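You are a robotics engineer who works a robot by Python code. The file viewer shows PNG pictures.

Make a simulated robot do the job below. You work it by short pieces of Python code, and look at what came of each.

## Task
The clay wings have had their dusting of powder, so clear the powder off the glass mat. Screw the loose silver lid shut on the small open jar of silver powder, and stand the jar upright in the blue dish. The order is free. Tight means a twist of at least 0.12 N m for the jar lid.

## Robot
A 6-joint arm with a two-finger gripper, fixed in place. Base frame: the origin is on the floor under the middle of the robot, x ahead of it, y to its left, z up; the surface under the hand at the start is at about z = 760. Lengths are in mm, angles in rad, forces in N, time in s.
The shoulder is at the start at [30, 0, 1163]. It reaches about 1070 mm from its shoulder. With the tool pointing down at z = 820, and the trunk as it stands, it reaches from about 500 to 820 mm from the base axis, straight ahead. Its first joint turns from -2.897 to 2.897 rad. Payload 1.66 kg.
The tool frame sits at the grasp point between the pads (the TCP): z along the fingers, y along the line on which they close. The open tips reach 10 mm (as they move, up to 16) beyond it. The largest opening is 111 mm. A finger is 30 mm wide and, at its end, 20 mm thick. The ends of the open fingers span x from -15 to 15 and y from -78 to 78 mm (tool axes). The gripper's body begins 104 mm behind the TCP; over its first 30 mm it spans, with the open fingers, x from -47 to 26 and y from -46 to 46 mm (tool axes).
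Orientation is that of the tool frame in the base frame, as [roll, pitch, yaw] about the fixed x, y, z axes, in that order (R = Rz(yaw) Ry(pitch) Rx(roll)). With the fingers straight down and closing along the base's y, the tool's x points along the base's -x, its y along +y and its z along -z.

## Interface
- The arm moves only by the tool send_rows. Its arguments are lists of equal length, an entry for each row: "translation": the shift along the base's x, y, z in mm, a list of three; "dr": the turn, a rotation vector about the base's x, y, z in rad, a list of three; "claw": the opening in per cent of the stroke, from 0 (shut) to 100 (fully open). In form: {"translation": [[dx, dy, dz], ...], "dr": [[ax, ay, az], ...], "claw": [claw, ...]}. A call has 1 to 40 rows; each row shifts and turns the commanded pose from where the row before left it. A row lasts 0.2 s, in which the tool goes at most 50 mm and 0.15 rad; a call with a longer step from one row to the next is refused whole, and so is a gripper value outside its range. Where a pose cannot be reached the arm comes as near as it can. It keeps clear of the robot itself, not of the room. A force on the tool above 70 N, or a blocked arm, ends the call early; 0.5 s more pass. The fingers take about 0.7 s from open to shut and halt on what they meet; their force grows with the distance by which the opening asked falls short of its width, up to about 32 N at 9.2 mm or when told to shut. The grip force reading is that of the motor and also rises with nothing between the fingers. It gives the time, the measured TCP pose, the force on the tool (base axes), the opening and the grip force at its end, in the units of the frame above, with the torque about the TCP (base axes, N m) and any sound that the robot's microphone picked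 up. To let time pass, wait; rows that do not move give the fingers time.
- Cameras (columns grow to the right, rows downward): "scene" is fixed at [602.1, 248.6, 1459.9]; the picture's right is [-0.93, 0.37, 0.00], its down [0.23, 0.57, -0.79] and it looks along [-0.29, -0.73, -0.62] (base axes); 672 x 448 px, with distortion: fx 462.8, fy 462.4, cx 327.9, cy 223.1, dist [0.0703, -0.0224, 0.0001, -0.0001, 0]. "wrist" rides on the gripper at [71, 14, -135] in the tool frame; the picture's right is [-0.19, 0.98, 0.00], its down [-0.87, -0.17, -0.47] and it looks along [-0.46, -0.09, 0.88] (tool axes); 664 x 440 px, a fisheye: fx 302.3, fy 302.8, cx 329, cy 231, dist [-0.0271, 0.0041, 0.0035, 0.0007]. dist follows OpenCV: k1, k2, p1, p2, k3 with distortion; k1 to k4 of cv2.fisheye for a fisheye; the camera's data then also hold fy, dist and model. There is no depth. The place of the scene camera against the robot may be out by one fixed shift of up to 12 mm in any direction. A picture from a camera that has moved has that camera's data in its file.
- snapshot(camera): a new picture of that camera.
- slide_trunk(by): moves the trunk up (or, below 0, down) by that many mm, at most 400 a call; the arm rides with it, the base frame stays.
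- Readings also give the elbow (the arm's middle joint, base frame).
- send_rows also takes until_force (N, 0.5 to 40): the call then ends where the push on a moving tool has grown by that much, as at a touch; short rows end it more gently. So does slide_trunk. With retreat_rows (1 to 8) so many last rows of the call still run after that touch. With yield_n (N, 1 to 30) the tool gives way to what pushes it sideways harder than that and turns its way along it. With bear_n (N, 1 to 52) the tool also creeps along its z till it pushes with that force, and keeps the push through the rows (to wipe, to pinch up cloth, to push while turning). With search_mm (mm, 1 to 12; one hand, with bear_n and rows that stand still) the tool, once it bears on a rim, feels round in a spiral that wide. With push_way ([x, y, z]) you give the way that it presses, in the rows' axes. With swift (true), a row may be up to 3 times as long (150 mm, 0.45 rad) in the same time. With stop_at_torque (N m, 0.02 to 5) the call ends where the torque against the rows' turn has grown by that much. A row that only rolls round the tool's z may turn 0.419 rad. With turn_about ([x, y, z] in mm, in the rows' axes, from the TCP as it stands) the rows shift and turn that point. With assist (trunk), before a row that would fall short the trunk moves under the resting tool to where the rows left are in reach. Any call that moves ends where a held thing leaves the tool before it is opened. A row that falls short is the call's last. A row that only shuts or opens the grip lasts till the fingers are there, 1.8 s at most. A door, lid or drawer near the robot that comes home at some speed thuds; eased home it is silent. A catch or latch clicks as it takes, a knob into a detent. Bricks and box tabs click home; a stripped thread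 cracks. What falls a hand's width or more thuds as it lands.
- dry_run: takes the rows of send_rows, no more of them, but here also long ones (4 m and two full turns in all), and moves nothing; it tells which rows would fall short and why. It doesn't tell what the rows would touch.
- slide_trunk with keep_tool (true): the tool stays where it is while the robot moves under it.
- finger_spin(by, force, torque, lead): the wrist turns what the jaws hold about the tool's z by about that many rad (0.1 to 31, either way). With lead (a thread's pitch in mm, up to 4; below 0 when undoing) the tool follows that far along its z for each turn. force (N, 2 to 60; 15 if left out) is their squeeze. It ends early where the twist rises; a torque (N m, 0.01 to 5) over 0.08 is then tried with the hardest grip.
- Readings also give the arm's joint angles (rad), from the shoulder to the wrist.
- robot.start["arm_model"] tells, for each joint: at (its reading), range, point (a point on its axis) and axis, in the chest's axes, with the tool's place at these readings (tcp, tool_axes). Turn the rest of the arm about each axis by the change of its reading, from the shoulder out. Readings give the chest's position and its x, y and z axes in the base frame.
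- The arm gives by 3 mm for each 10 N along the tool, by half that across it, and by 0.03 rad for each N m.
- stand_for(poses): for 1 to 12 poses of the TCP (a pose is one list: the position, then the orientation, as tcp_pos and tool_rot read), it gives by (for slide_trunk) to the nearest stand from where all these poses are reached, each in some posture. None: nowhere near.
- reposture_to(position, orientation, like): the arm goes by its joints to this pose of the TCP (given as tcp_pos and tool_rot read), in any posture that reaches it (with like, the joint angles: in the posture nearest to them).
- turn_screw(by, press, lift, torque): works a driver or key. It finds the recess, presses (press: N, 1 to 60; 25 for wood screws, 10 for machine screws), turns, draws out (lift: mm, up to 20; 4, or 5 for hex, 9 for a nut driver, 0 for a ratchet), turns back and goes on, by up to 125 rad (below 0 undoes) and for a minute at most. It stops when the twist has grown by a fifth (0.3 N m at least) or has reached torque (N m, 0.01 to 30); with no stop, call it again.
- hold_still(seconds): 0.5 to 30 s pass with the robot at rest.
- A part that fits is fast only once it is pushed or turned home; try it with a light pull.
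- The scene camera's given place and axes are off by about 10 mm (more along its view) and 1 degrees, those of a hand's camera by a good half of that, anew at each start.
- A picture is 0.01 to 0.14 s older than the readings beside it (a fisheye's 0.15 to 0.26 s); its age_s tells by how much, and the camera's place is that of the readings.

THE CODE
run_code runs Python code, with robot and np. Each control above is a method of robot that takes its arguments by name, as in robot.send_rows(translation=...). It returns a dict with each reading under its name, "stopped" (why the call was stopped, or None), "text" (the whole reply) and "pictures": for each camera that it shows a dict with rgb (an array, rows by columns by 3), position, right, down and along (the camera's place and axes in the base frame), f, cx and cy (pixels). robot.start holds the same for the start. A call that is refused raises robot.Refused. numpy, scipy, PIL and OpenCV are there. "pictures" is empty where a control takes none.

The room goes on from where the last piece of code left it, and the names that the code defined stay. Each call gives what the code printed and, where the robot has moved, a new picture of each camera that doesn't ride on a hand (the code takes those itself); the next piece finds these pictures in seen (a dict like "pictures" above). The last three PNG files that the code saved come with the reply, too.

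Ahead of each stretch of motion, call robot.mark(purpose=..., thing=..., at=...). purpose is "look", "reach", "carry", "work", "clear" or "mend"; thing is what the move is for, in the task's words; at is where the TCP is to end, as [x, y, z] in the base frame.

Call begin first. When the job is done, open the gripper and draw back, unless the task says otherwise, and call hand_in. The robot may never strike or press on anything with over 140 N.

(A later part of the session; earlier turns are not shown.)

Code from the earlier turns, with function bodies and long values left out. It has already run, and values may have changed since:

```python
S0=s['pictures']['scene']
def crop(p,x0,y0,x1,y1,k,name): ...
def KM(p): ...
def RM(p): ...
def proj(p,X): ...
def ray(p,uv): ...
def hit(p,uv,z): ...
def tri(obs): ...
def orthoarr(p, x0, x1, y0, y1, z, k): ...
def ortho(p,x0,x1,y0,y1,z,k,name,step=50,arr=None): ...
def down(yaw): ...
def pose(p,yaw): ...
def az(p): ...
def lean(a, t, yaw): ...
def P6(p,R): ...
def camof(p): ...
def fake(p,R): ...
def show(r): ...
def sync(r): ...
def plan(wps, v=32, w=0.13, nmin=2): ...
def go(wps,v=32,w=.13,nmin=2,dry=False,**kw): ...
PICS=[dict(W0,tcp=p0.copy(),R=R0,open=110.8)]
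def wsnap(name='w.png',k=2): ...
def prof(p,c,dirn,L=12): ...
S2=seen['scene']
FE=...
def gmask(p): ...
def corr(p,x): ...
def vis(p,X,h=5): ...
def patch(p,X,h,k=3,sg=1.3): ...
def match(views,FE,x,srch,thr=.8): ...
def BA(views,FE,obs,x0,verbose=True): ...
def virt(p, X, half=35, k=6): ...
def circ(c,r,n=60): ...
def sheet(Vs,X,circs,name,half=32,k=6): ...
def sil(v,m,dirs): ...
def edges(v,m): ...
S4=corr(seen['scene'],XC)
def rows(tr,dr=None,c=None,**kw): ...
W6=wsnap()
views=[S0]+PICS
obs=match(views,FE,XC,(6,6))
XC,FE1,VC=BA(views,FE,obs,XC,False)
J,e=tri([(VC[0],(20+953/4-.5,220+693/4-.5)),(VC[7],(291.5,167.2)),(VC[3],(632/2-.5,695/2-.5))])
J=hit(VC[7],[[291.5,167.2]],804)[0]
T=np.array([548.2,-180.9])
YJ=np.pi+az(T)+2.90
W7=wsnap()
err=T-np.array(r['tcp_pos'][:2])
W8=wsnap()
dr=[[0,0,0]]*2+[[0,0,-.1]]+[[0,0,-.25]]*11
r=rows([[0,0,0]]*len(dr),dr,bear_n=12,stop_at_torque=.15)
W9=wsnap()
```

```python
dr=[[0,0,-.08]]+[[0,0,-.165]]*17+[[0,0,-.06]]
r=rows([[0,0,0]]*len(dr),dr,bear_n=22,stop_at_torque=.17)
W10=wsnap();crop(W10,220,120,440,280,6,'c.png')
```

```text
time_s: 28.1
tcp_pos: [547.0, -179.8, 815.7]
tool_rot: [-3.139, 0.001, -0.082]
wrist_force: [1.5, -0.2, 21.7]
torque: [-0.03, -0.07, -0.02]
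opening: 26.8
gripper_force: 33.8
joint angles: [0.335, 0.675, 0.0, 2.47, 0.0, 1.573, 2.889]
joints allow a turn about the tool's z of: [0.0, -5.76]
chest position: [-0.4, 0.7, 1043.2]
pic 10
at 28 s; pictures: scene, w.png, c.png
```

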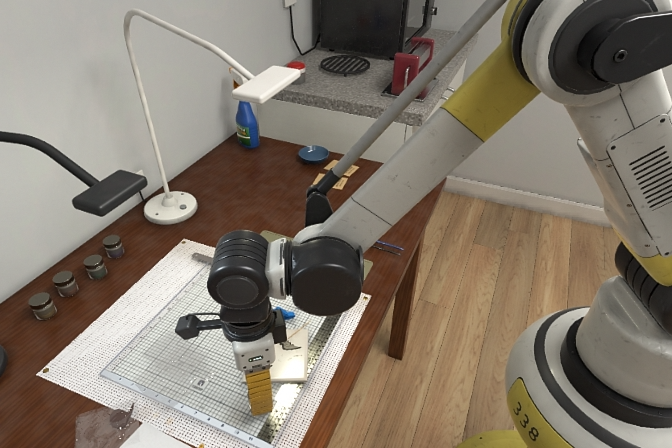

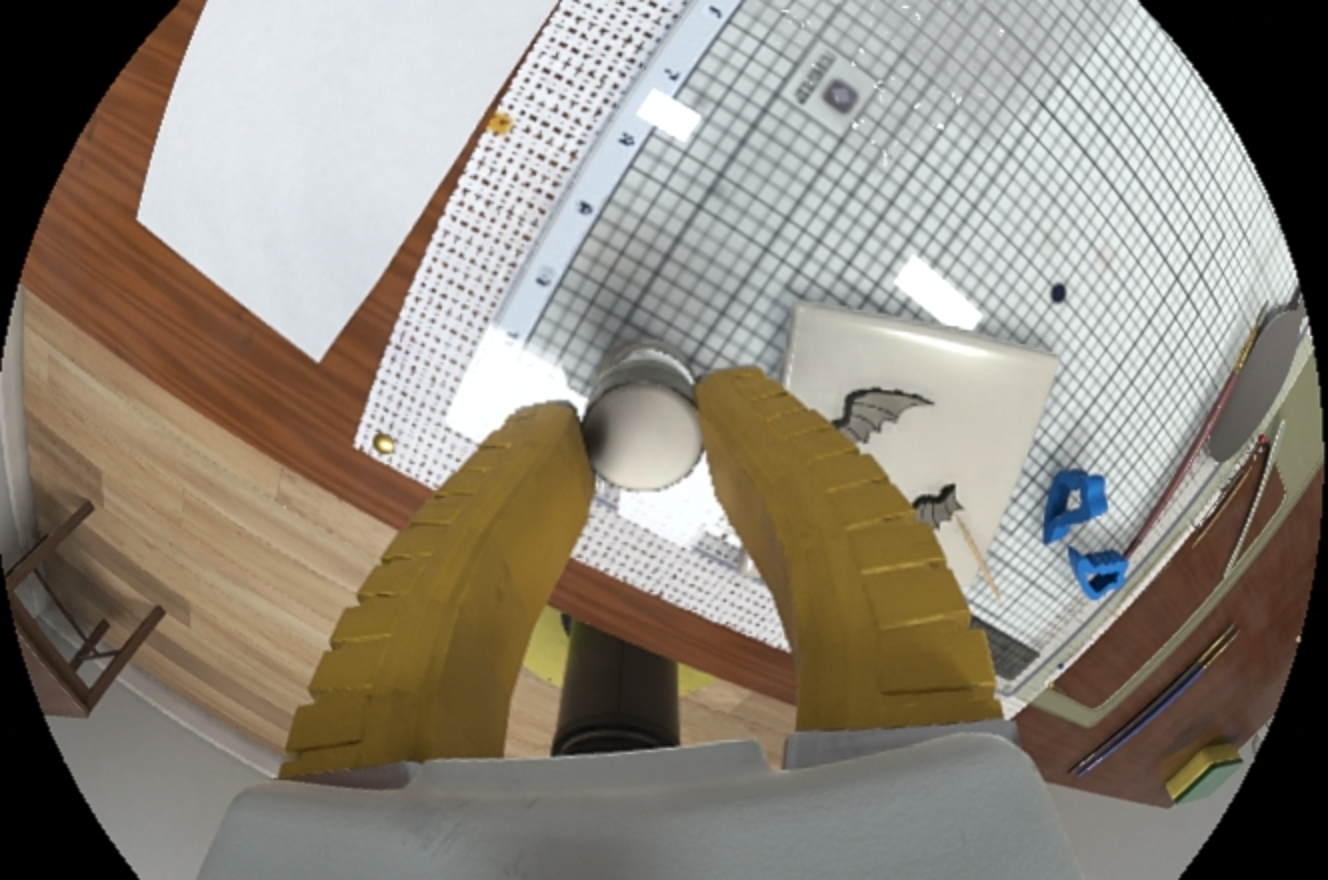

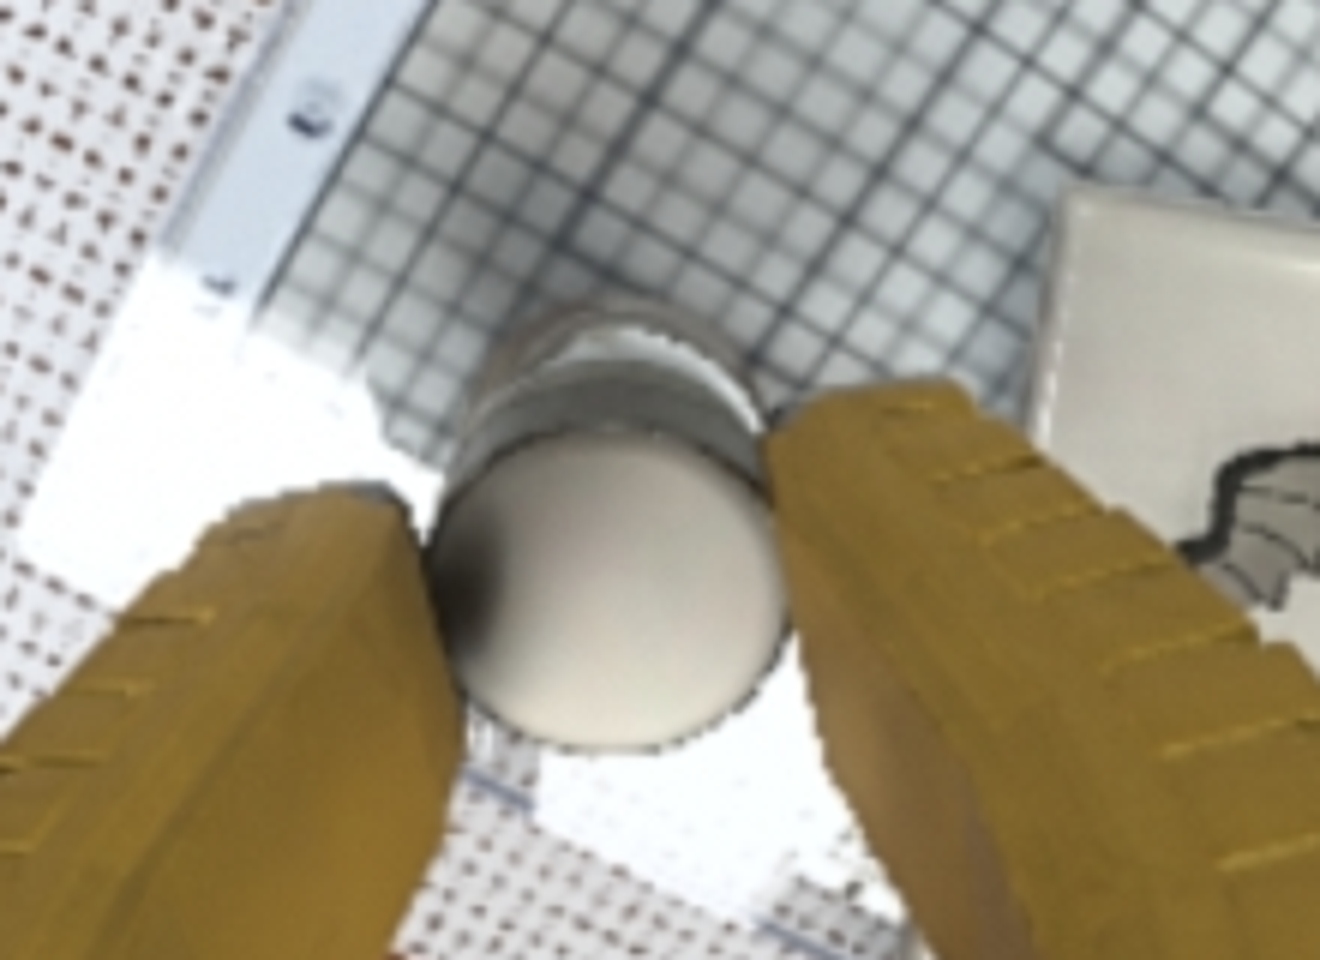

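```python
robot.mark(purpose='work',thing='silver lid',at=[547.4,-180.6,816])
tr=[[0,0,4],[0,0,3.5],[0,0,0]]+[[0,0,0]]*13
dr=[[0,0,0]]*3+[[0,0,.2]]+[[0,0,.41]]*11+[[0,0,.2]]
print(robot.dry_run(translation=tr,dr=dr,claw=[0,0]+[43]*14)['text'])
r=rows(tr,dr,c=[0,0]+[43]*14)
W11=wsnap();crop(W11,220,120,440,280,6,'c.png')
```

```text
every row is in reach
time_s: 32.2
tcp_pos: [548.4, -180.4, 815.6]
tool_rot: [3.139, 0.01, -1.457]
wrist_force: [-0.3, 0.4, 0.4]
torque: [0.0, -0.04, -0.01]
opening: 48.8
gripper_force: 1.5
joint angles: [0.337, 0.675, 0.0, 2.466, 0.007, 1.576, -2.021]
joints allow a turn about the tool's z of: [4.887, -0.873]
chest position: [-0.3, 0.7, 1043.9]
pic 11
at 32 s; pictures: scene, w.png, c.png
```

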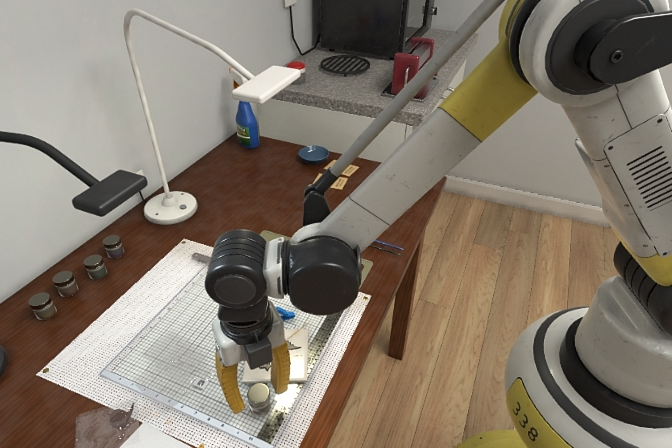

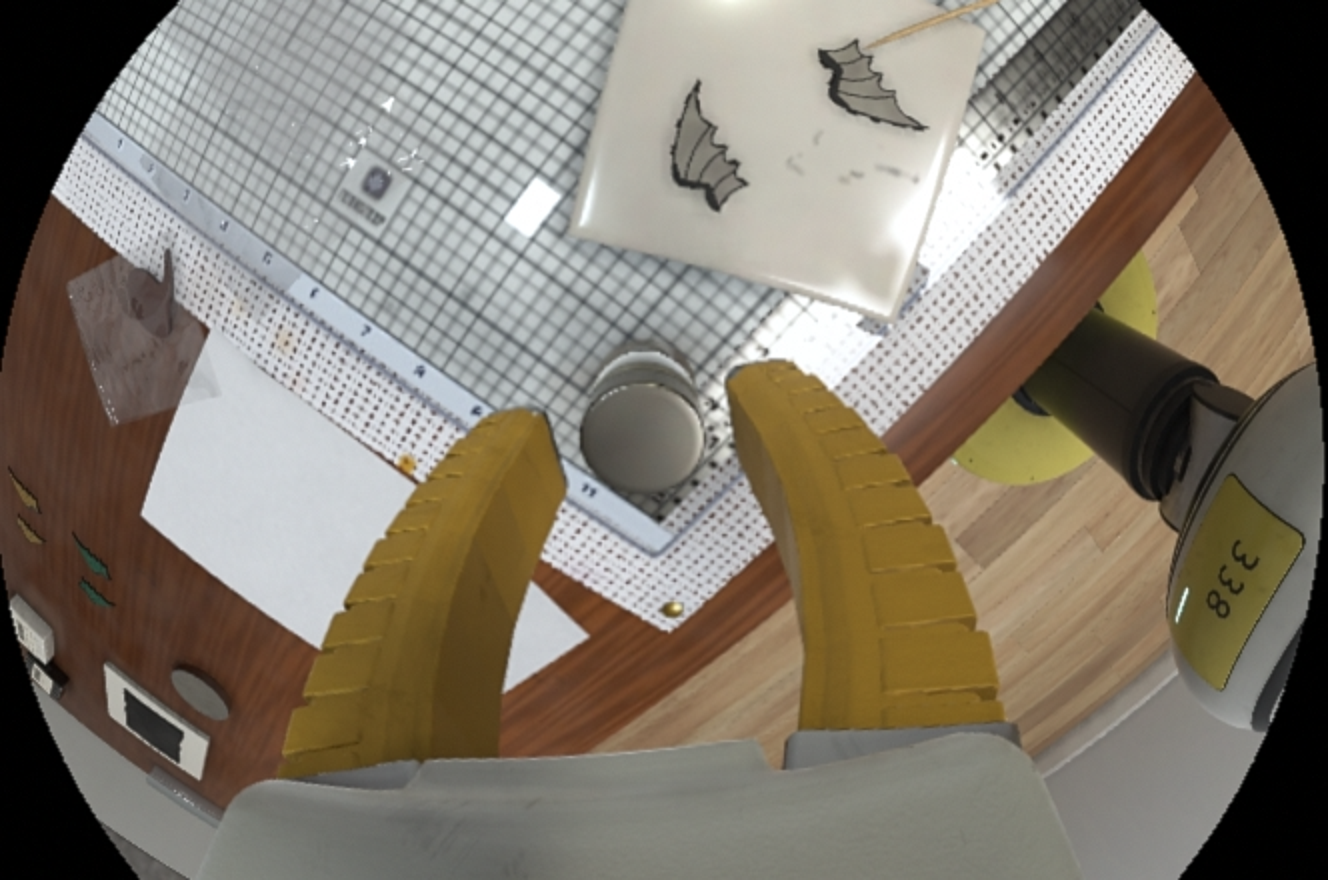

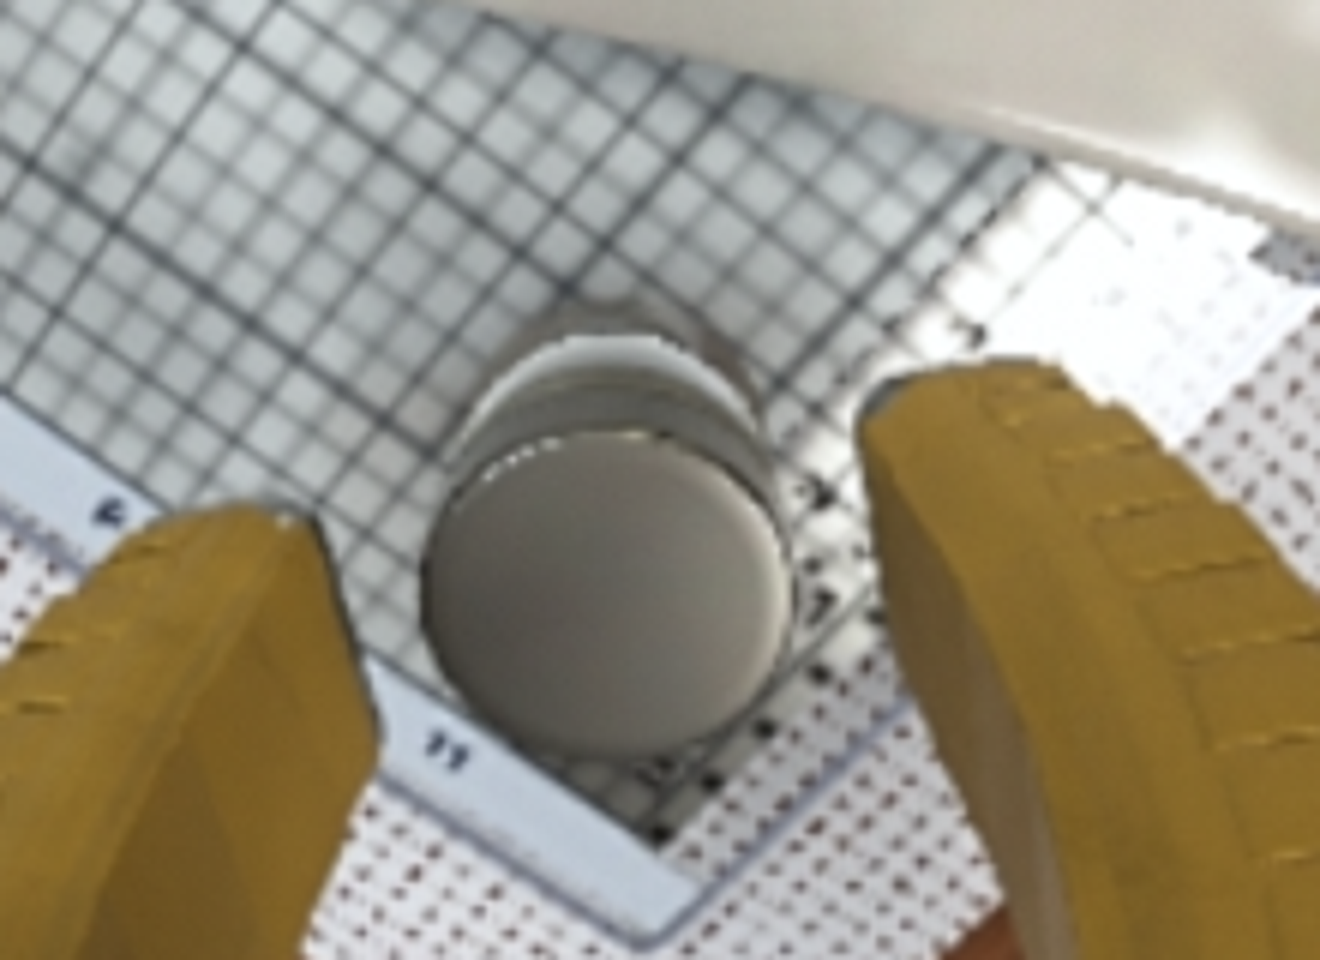

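```python
r=rows([[0,0,0]],c=[0])
dr=[[0,0,0]]*2+[[0,0,-.08]]+[[0,0,-.14]]*34
r=rows([[0,0,0]]*len(dr),dr,bear_n=25,stop_at_torque=.16)
W12=wsnap();crop(W12,220,120,440,280,6,'c.png')
```

```text
time_s: 33.0
tcp_pos: [548.5, -178.8, 818.8]
tool_rot: [3.139, 0.01, -1.457]
wrist_force: [0.5, 0.8, 6.3]
mean force: [0.0, -0.12, 2.05]
torque: [0.0, 0.03, 0.0]
opening: 23.2
gripper_force: 33.9
joint angles: [0.337, 0.672, 0.0, 2.463, 0.007, 1.576, -2.021]
joints allow a turn about the tool's z of: [4.887, -0.873]
chest position: [-0.6, 0.8, 1044.0]
time_s: 35.3
tcp_pos: [548.4, -178.8, 818.4]
tool_rot: [-3.138, 0.006, -2.026]
wrist_force: [-0.9, 0.8, 8.3]
torque: [0.05, 0.04, -0.01]
opening: 23.6
gripper_force: 33.6
joint angles: [0.337, 0.668, 0.0, 2.468, 0.005, 1.567, -1.454]
joints allow a turn about the tool's z of: [4.363, -1.571]
chest position: [-0.7, 0.8, 1043.8]
stopped in row 7: the torque grew by the amount asked; the commanded pose is now the measured one
pic 12
at 35 s; pictures: scene, w.png, c.png
```

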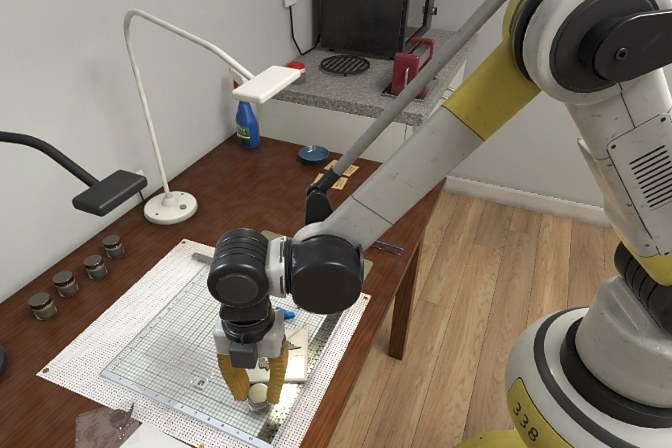

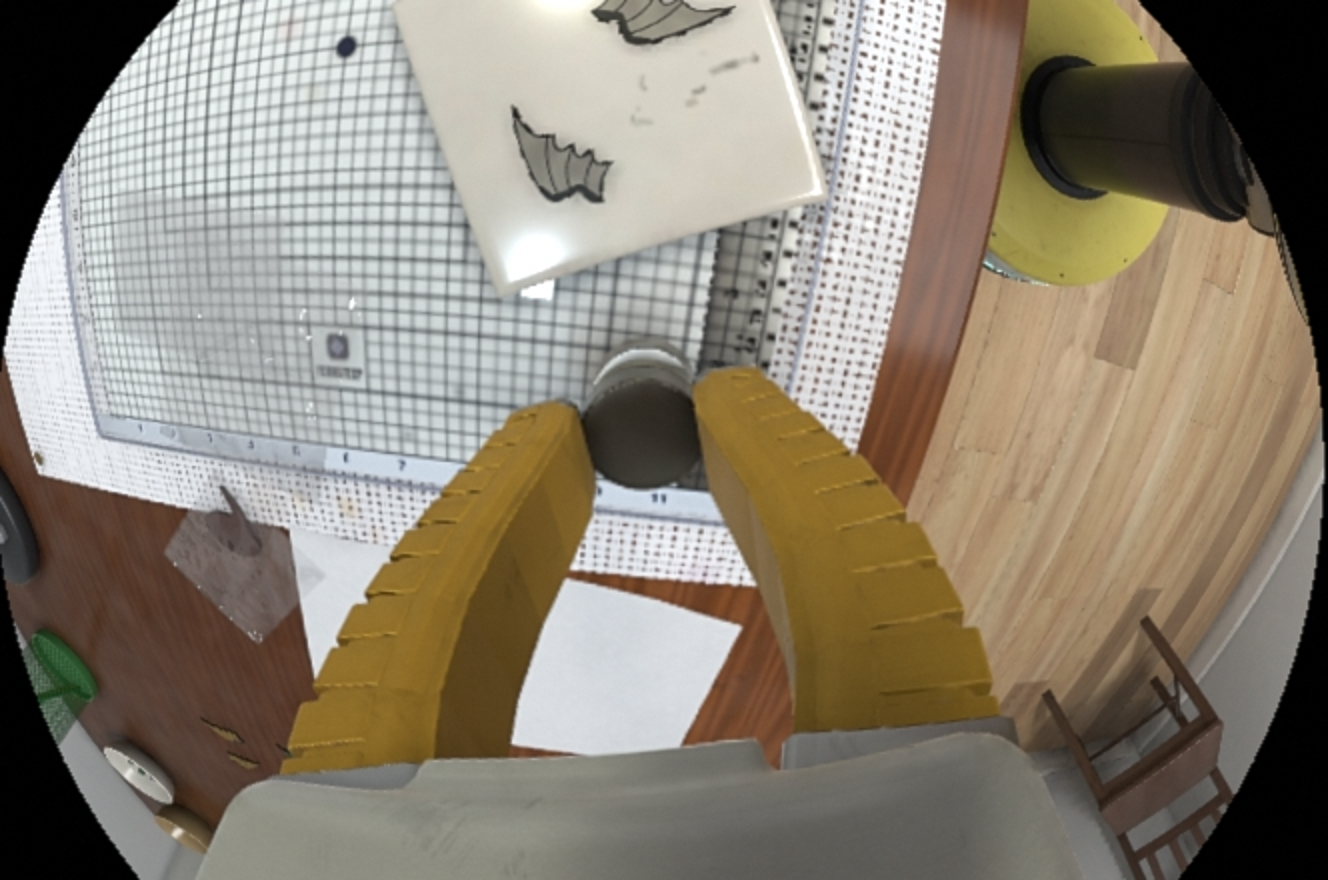

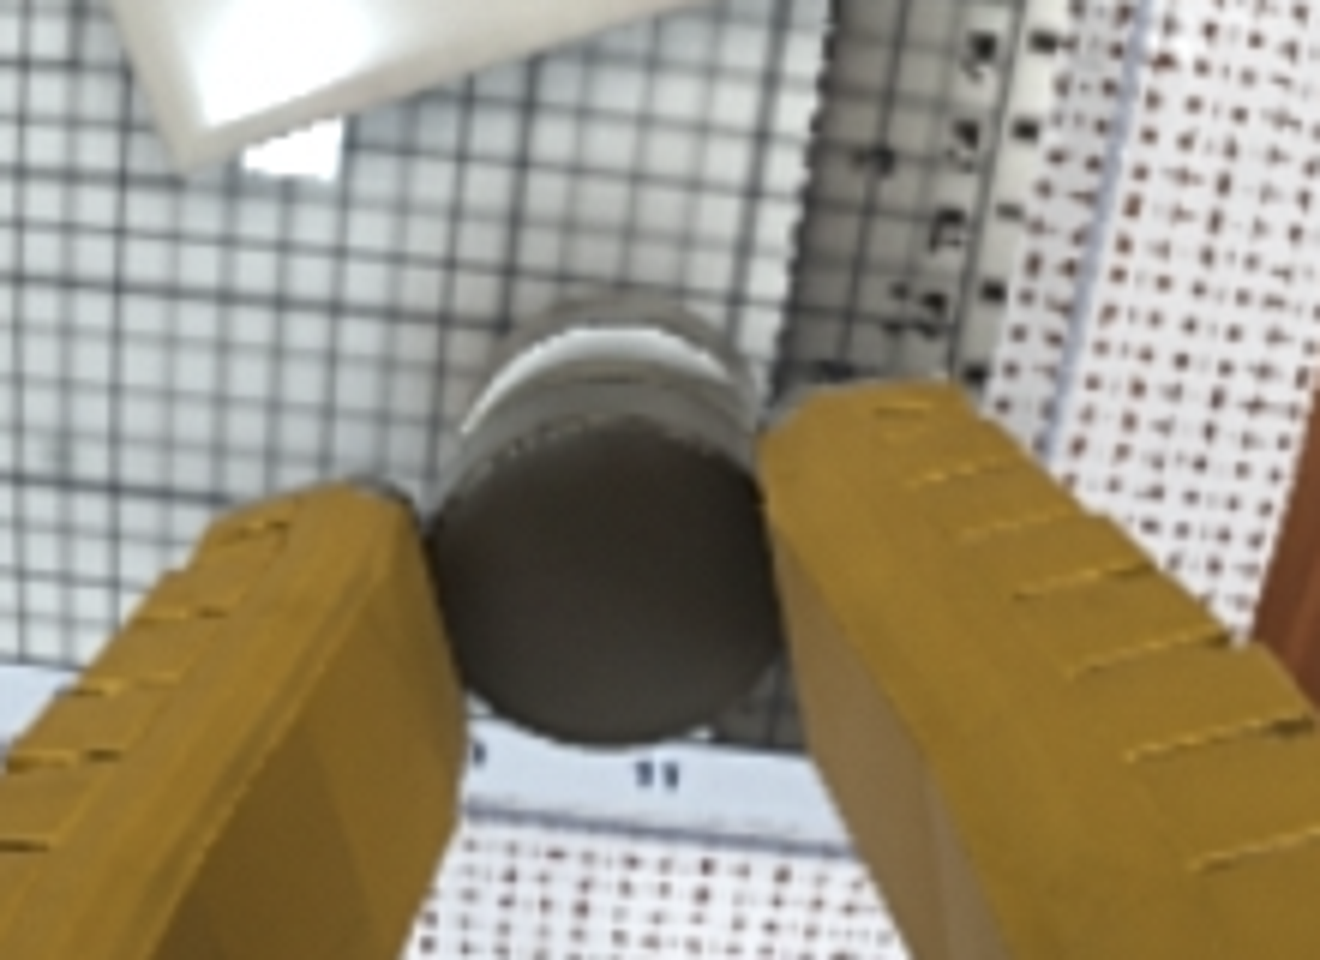

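```python
dr=[[0,0,0]]*4+[[0,0,-.03]]*7
r=rows([[0,0,0]]*len(dr),dr,bear_n=27,stop_at_torque=.19)
W13=wsnap();crop(W13,220,120,440,280,6,'c.png')
tq=[robot.snapshot(camera='scene') for i in range(1)];print(tq[0].keys())
S13=tq[0]['pictures']['scene'];crop(S13,220,360,300,430,12,'b.png')
```

```text
time_s: 38.6
tcp_pos: [548.0, -180.7, 815.5]
tool_rot: [-3.138, 0.008, -2.228]
wrist_force: [-0.8, 0.1, 26.1]
torque: [0.0, -0.02, 0.13]
opening: 30.2
gripper_force: 33.2
joint angles: [0.337, 0.675, 0.0, 2.475, 0.005, 1.566, -1.25]
joints allow a turn about the tool's z of: [4.189, -1.745]
chest position: [-1.6, 1.5, 1044.4]
pic 13
dict_keys(['stopped', 'text', 'taken', 'pictures'])
at 39 s; pictures: scene, w.png, c.png, b.png
```

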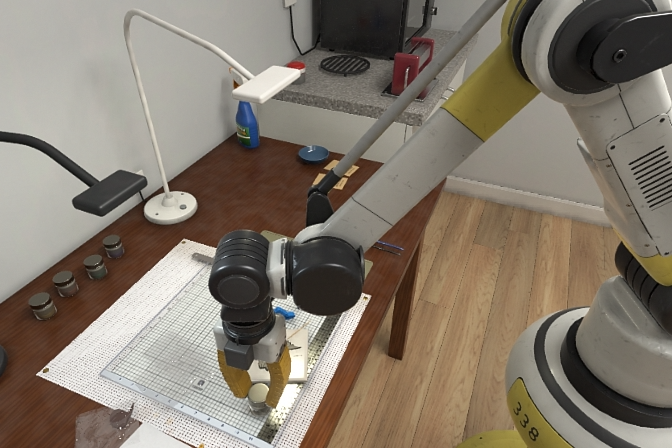

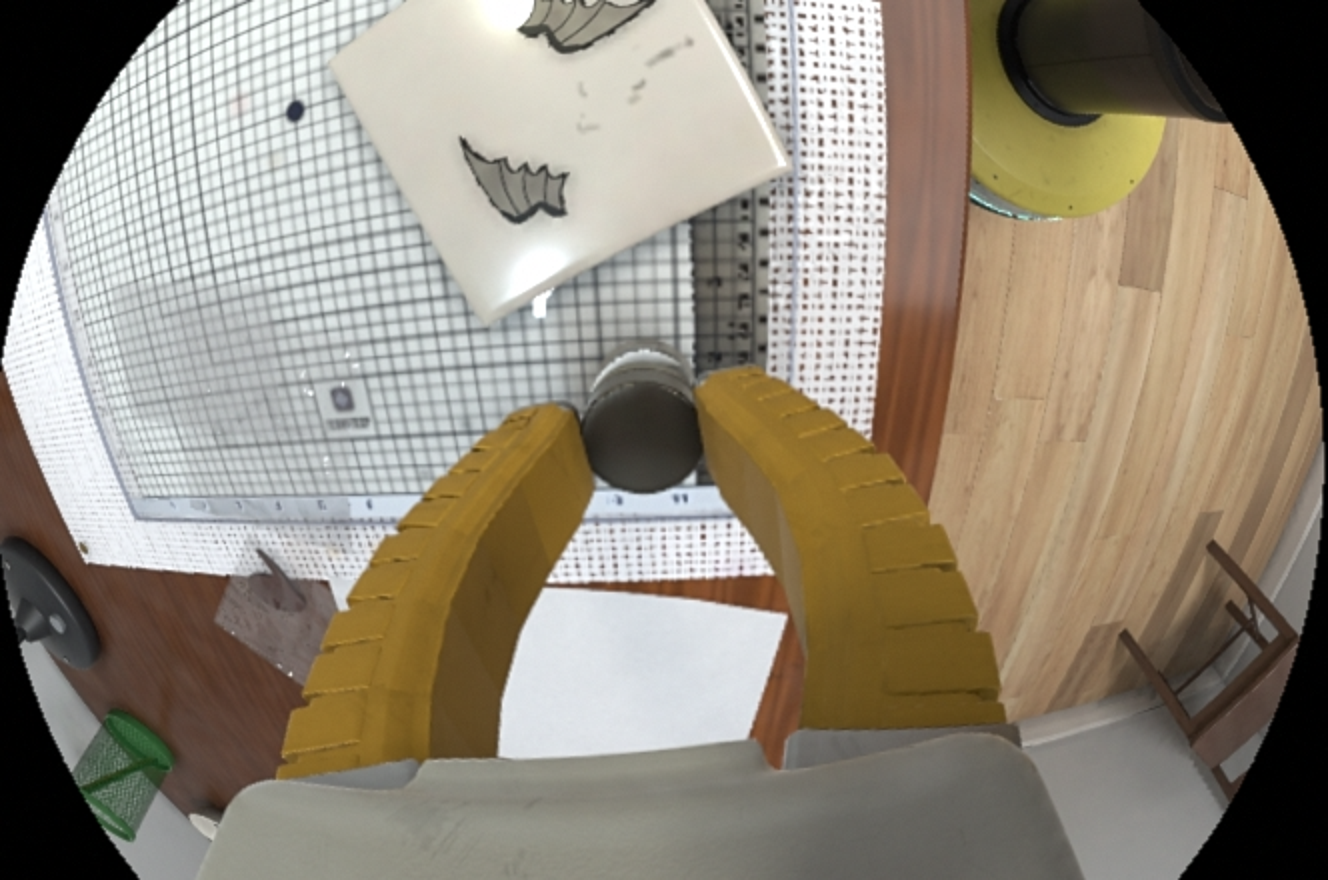

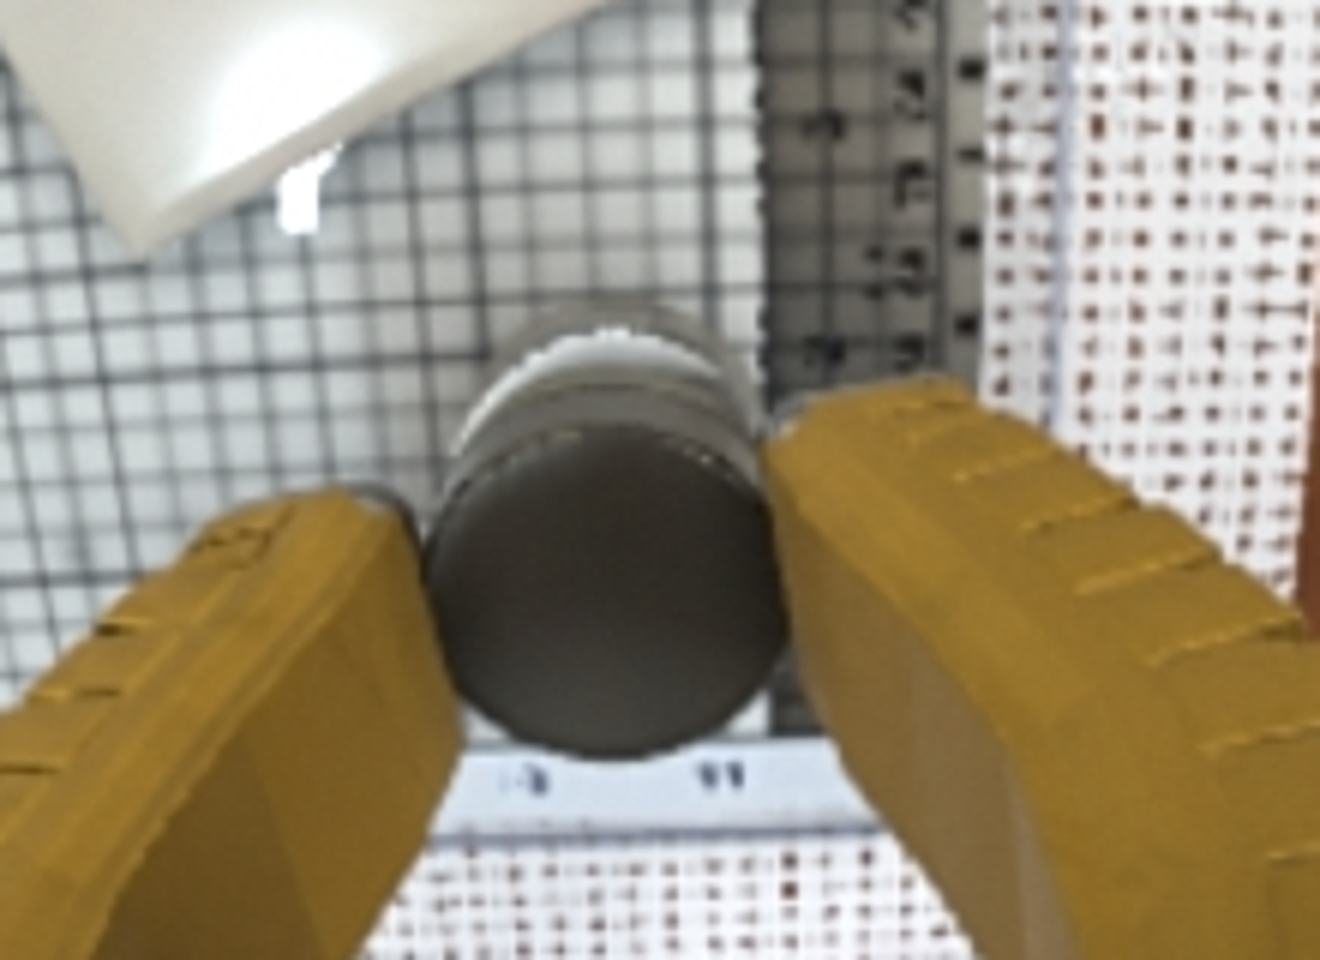

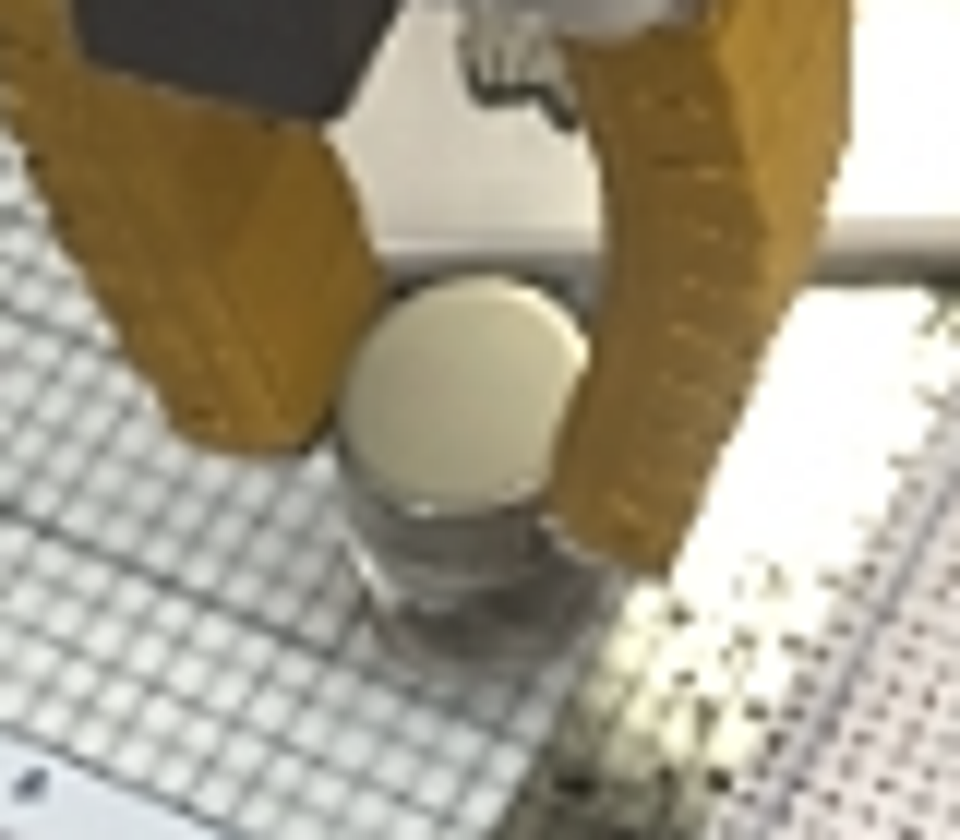

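```python
for i in range(3):
    r=robot.hold_still(seconds=.5);print(r['torque'],r.get('mean force'),r['tcp_pos'],r['opening'])
print(r['text']);sync(r)
```

```text
[0.02, -0.01, 0.01] [-0.56, -0.21, 25.28] [548.0, -180.7, 815.5] 30.2
[0.02, 0.02, -0.01] [-0.5, 0.2, 25.19] [548.0, -180.8, 815.4] 30.2
[0.0, 0.01, 0.01] [0.18, 0.1, 25.31] [548.0, -180.8, 815.4] 30.2
time_s: 40.1
tcp_pos: [548.0, -180.8, 815.4]
tool_rot: [-3.137, 0.008, -2.234]
wrist_force: [-0.7, 0.9, 25.2]
mean force: [0.18, 0.1, 25.31]
torque: [0.0, 0.01, 0.01]
opening: 30.2
gripper_force: 32.8
joint angles: [0.337, 0.675, 0.0, 2.477, 0.005, 1.564, -1.244]
elbow: [252.3, -77.9, 1338.0]
trunk travel left (down, up): [-41.0, 549.0]
chest position: [-1.7, 1.5, 1044.4]
chest axes: [[1.0, 0.0, 0.0014], [0.0, 1.0, -0.0005], [-0.0014, 0.0005, 1.0]]
at 40 s; pictures: scene
```

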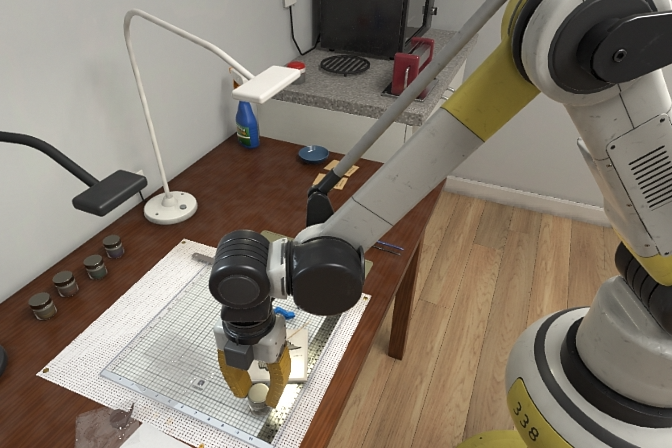

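```python
dr=[[0,0,0]]+[[0,0,-.06]]+[[0,0,-.11]]*8
r=rows([[0,0,0]]*len(dr),dr,bear_n=30,stop_at_torque=.2)
W14=wsnap();crop(W14,220,120,440,280,6,'c.png')
```

```text
time_s: 43.4
tcp_pos: [547.4, -180.7, 798.9]
tool_rot: [-3.139, 0.003, 3.11]
wrist_force: [0.1, 0.5, -0.3]
torque: [-0.02, 0.04, 0.0]
opening: 30.9
gripper_force: 28.1
joint angles: [0.335, 0.707, 0.0, 2.51, 0.0, 1.567, -0.302]
joints allow a turn about the tool's z of: [3.316, -2.618]
chest position: [0.3, -0.2, 1042.6]
pic 14
at 43 s; pictures: scene, w.png, c.png
```

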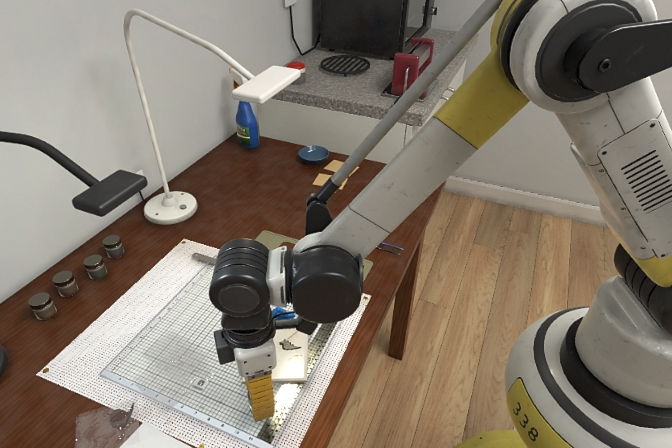

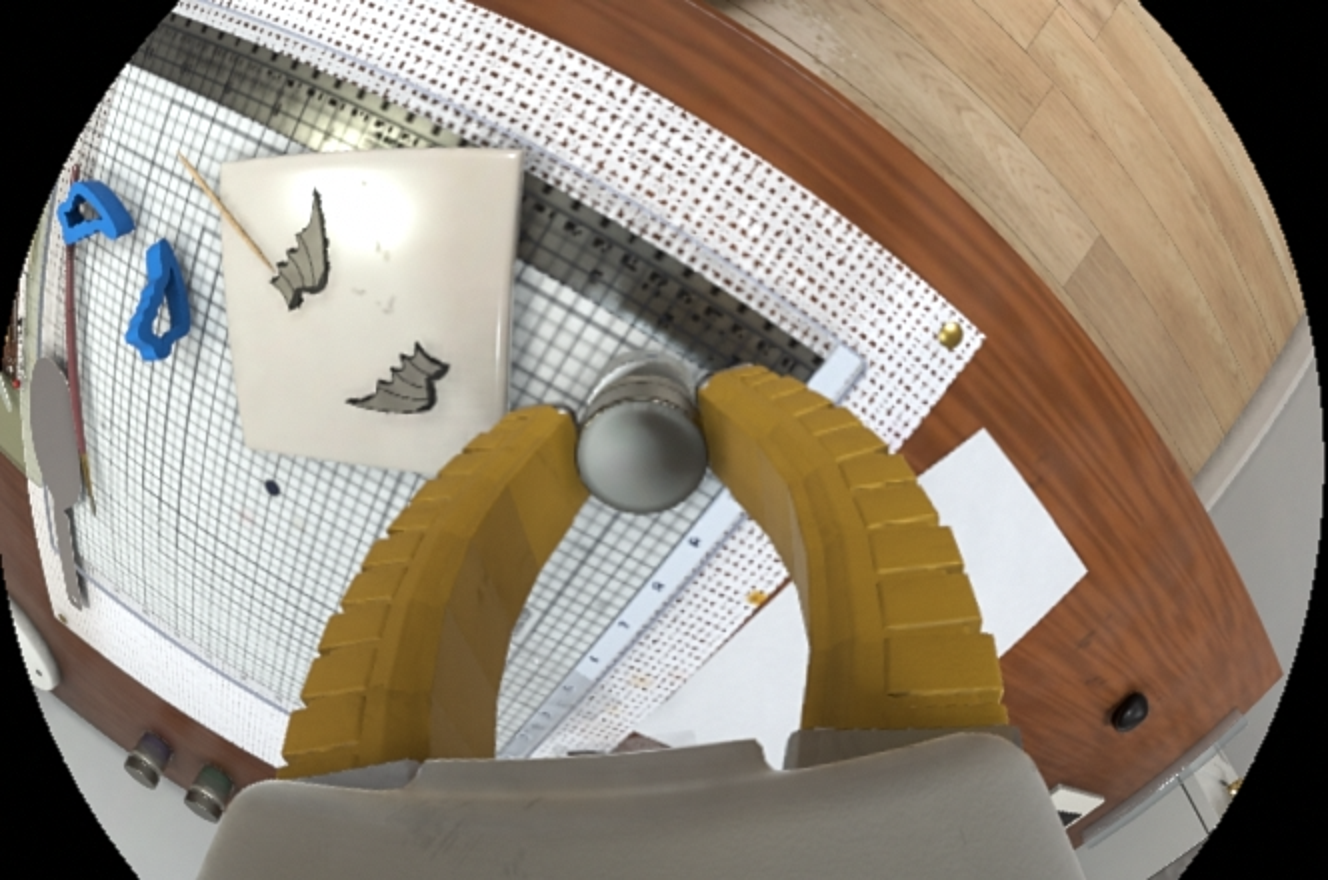

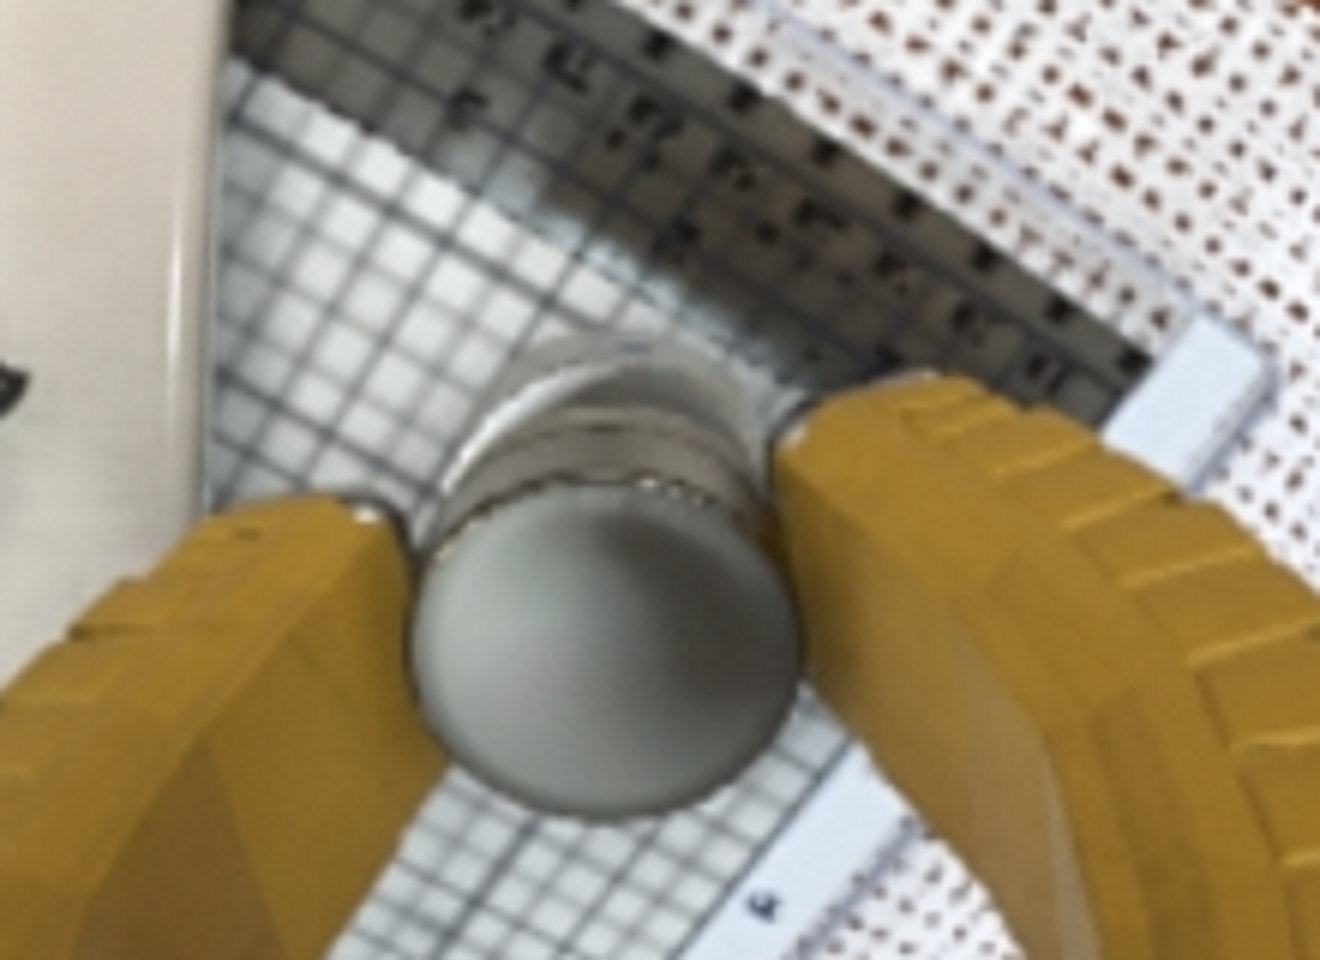

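```python
FE2={k:np.array(v,float) for k,v in FE1.items()}
views=[S0]+PICS
obs=match(views,FE2,XC,(5,5));XC,FE1,VC=BA(views,FE2,obs,XC,False)
print({k:np.round(FE1[k],1) for k in('dot','gem','yel','tack1','tack3','wing1','wing2','ruler','paper')})
def px(u,v,x0=220,y0=120,k=6): return (x0+u/k-.5,y0+v/k-.5)
rim=tri([(VC[0],(257.75,392.75)),(VC[7],(291.5,167.2))]);print('rim',rim)
print('lid on mat',tri([(VC[0],(20+901/4-.5,220+335/4-.5)),(VC[5],px(608,413,220,150))]))
for i,uv in ((9,(612,585)),(10,(612,585)),(11,(610,590)),(12,(607,597)),(13,(612,583)),(14,(610,593)),(15,(607,652))):
    print(i-1,PICS[i-1]['tcp'],(VC[i]['position']-corr(views[i],XC)['position']).round(2),tri([(VC[0],(258.7,392.4)),(VC[i],px(*uv))]))
print(tri([(VC[12],px(607,597)),(VC[13],px(612,583)),(VC[14],px(610,593)),(VC[15],px(607,652)),(VC[11],px(610,590))]))
a=np.mean([np.asarray(p['rgb']).astype(float) for p in (S0,S2,S4,robot.start['pictures']['scene'])],0)
im=np.hstack([a[375:425,238:280],np.asarray(S13['rgb'])[375:425,238:280],a[282:332,22:64]]);crop(im,0,0,126,50,12,'a.png')
```

```text
x [ -2.1394   4.6721  -1.7091   0.002   -0.0036   0.0028  -3.888   -8.7321 -15.7222  -0.0123   0.0094   0.0158] 
sd [0.3147 0.324  1.8426 0.0011 0.0012 0.0014 2.7282 1.5535 3.9998 0.0031 0.0032 0.002 ]
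{'dot': array([ 548. , -342.4,  763. ]), 'gem': array([ 675.4, -311.4,  478.8]), 'yel': array([ 641.4, -160.1,  760.4]), 'tack1': array([ 290.2, -342.6,  759.4]), 'tack3': array([546.1, -83.2, 757.9]), 'wing1': array([ 472.5, -272.4,  772.5]), 'wing2': array([ 520.3, -260.4,  772.5]), 'ruler': array([ 549.1, -133.6,  761.4]), 'paper': array([583.4, -72. , 758.6])}
rim (array([ 548.5, -182.3,  802.5]), [0.1, 0.1])
lid on mat (array([ 523.3, -396.3,  775. ]), [0.1, 0.1])
8 [ 548.2 -180.4  820.4] [ 0.14 -0.06 -0.38] (array([ 547.4, -179.7,  806.3]), [0.2, 0.2])
9 [ 546.1 -180.7  818.6] [ 0.25 -0.12 -0.44] (array([ 547.6, -178.6,  808.7]), [0.3, 0.3])
10 [ 547.  -179.8  815.7] [-0.84  0.82  0.28] (array([ 547. , -179.7,  806.8]), [0.3, 0.3])
11 [ 548.4 -180.4  815.6] [-1.26 -0.62 -0.15] (array([ 547.8, -180.1,  806. ]), [0.7, 0.7])
12 [ 548.4 -178.8  818.4] [ 0.03  0.19 -0.23] (array([ 547.4, -180.2,  805.9]), [0.3, 0.3])
13 [ 548.  -180.7  815.5] [ 1.7  -1.32  0.12] (array([ 548.1, -180.6,  806.1]), [1.1, 1.1])
14 [ 547.4 -180.7  798.9] [-0.2   0.47  6.54] (array([ 547.4, -179.3,  807.4]), [0.3, 0.3])
(array([ 547.9, -180.5,  807.2]), [0.6, 0.6, 1.2, 0.9, 1.0])
at 43 s; pictures: a.png
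```

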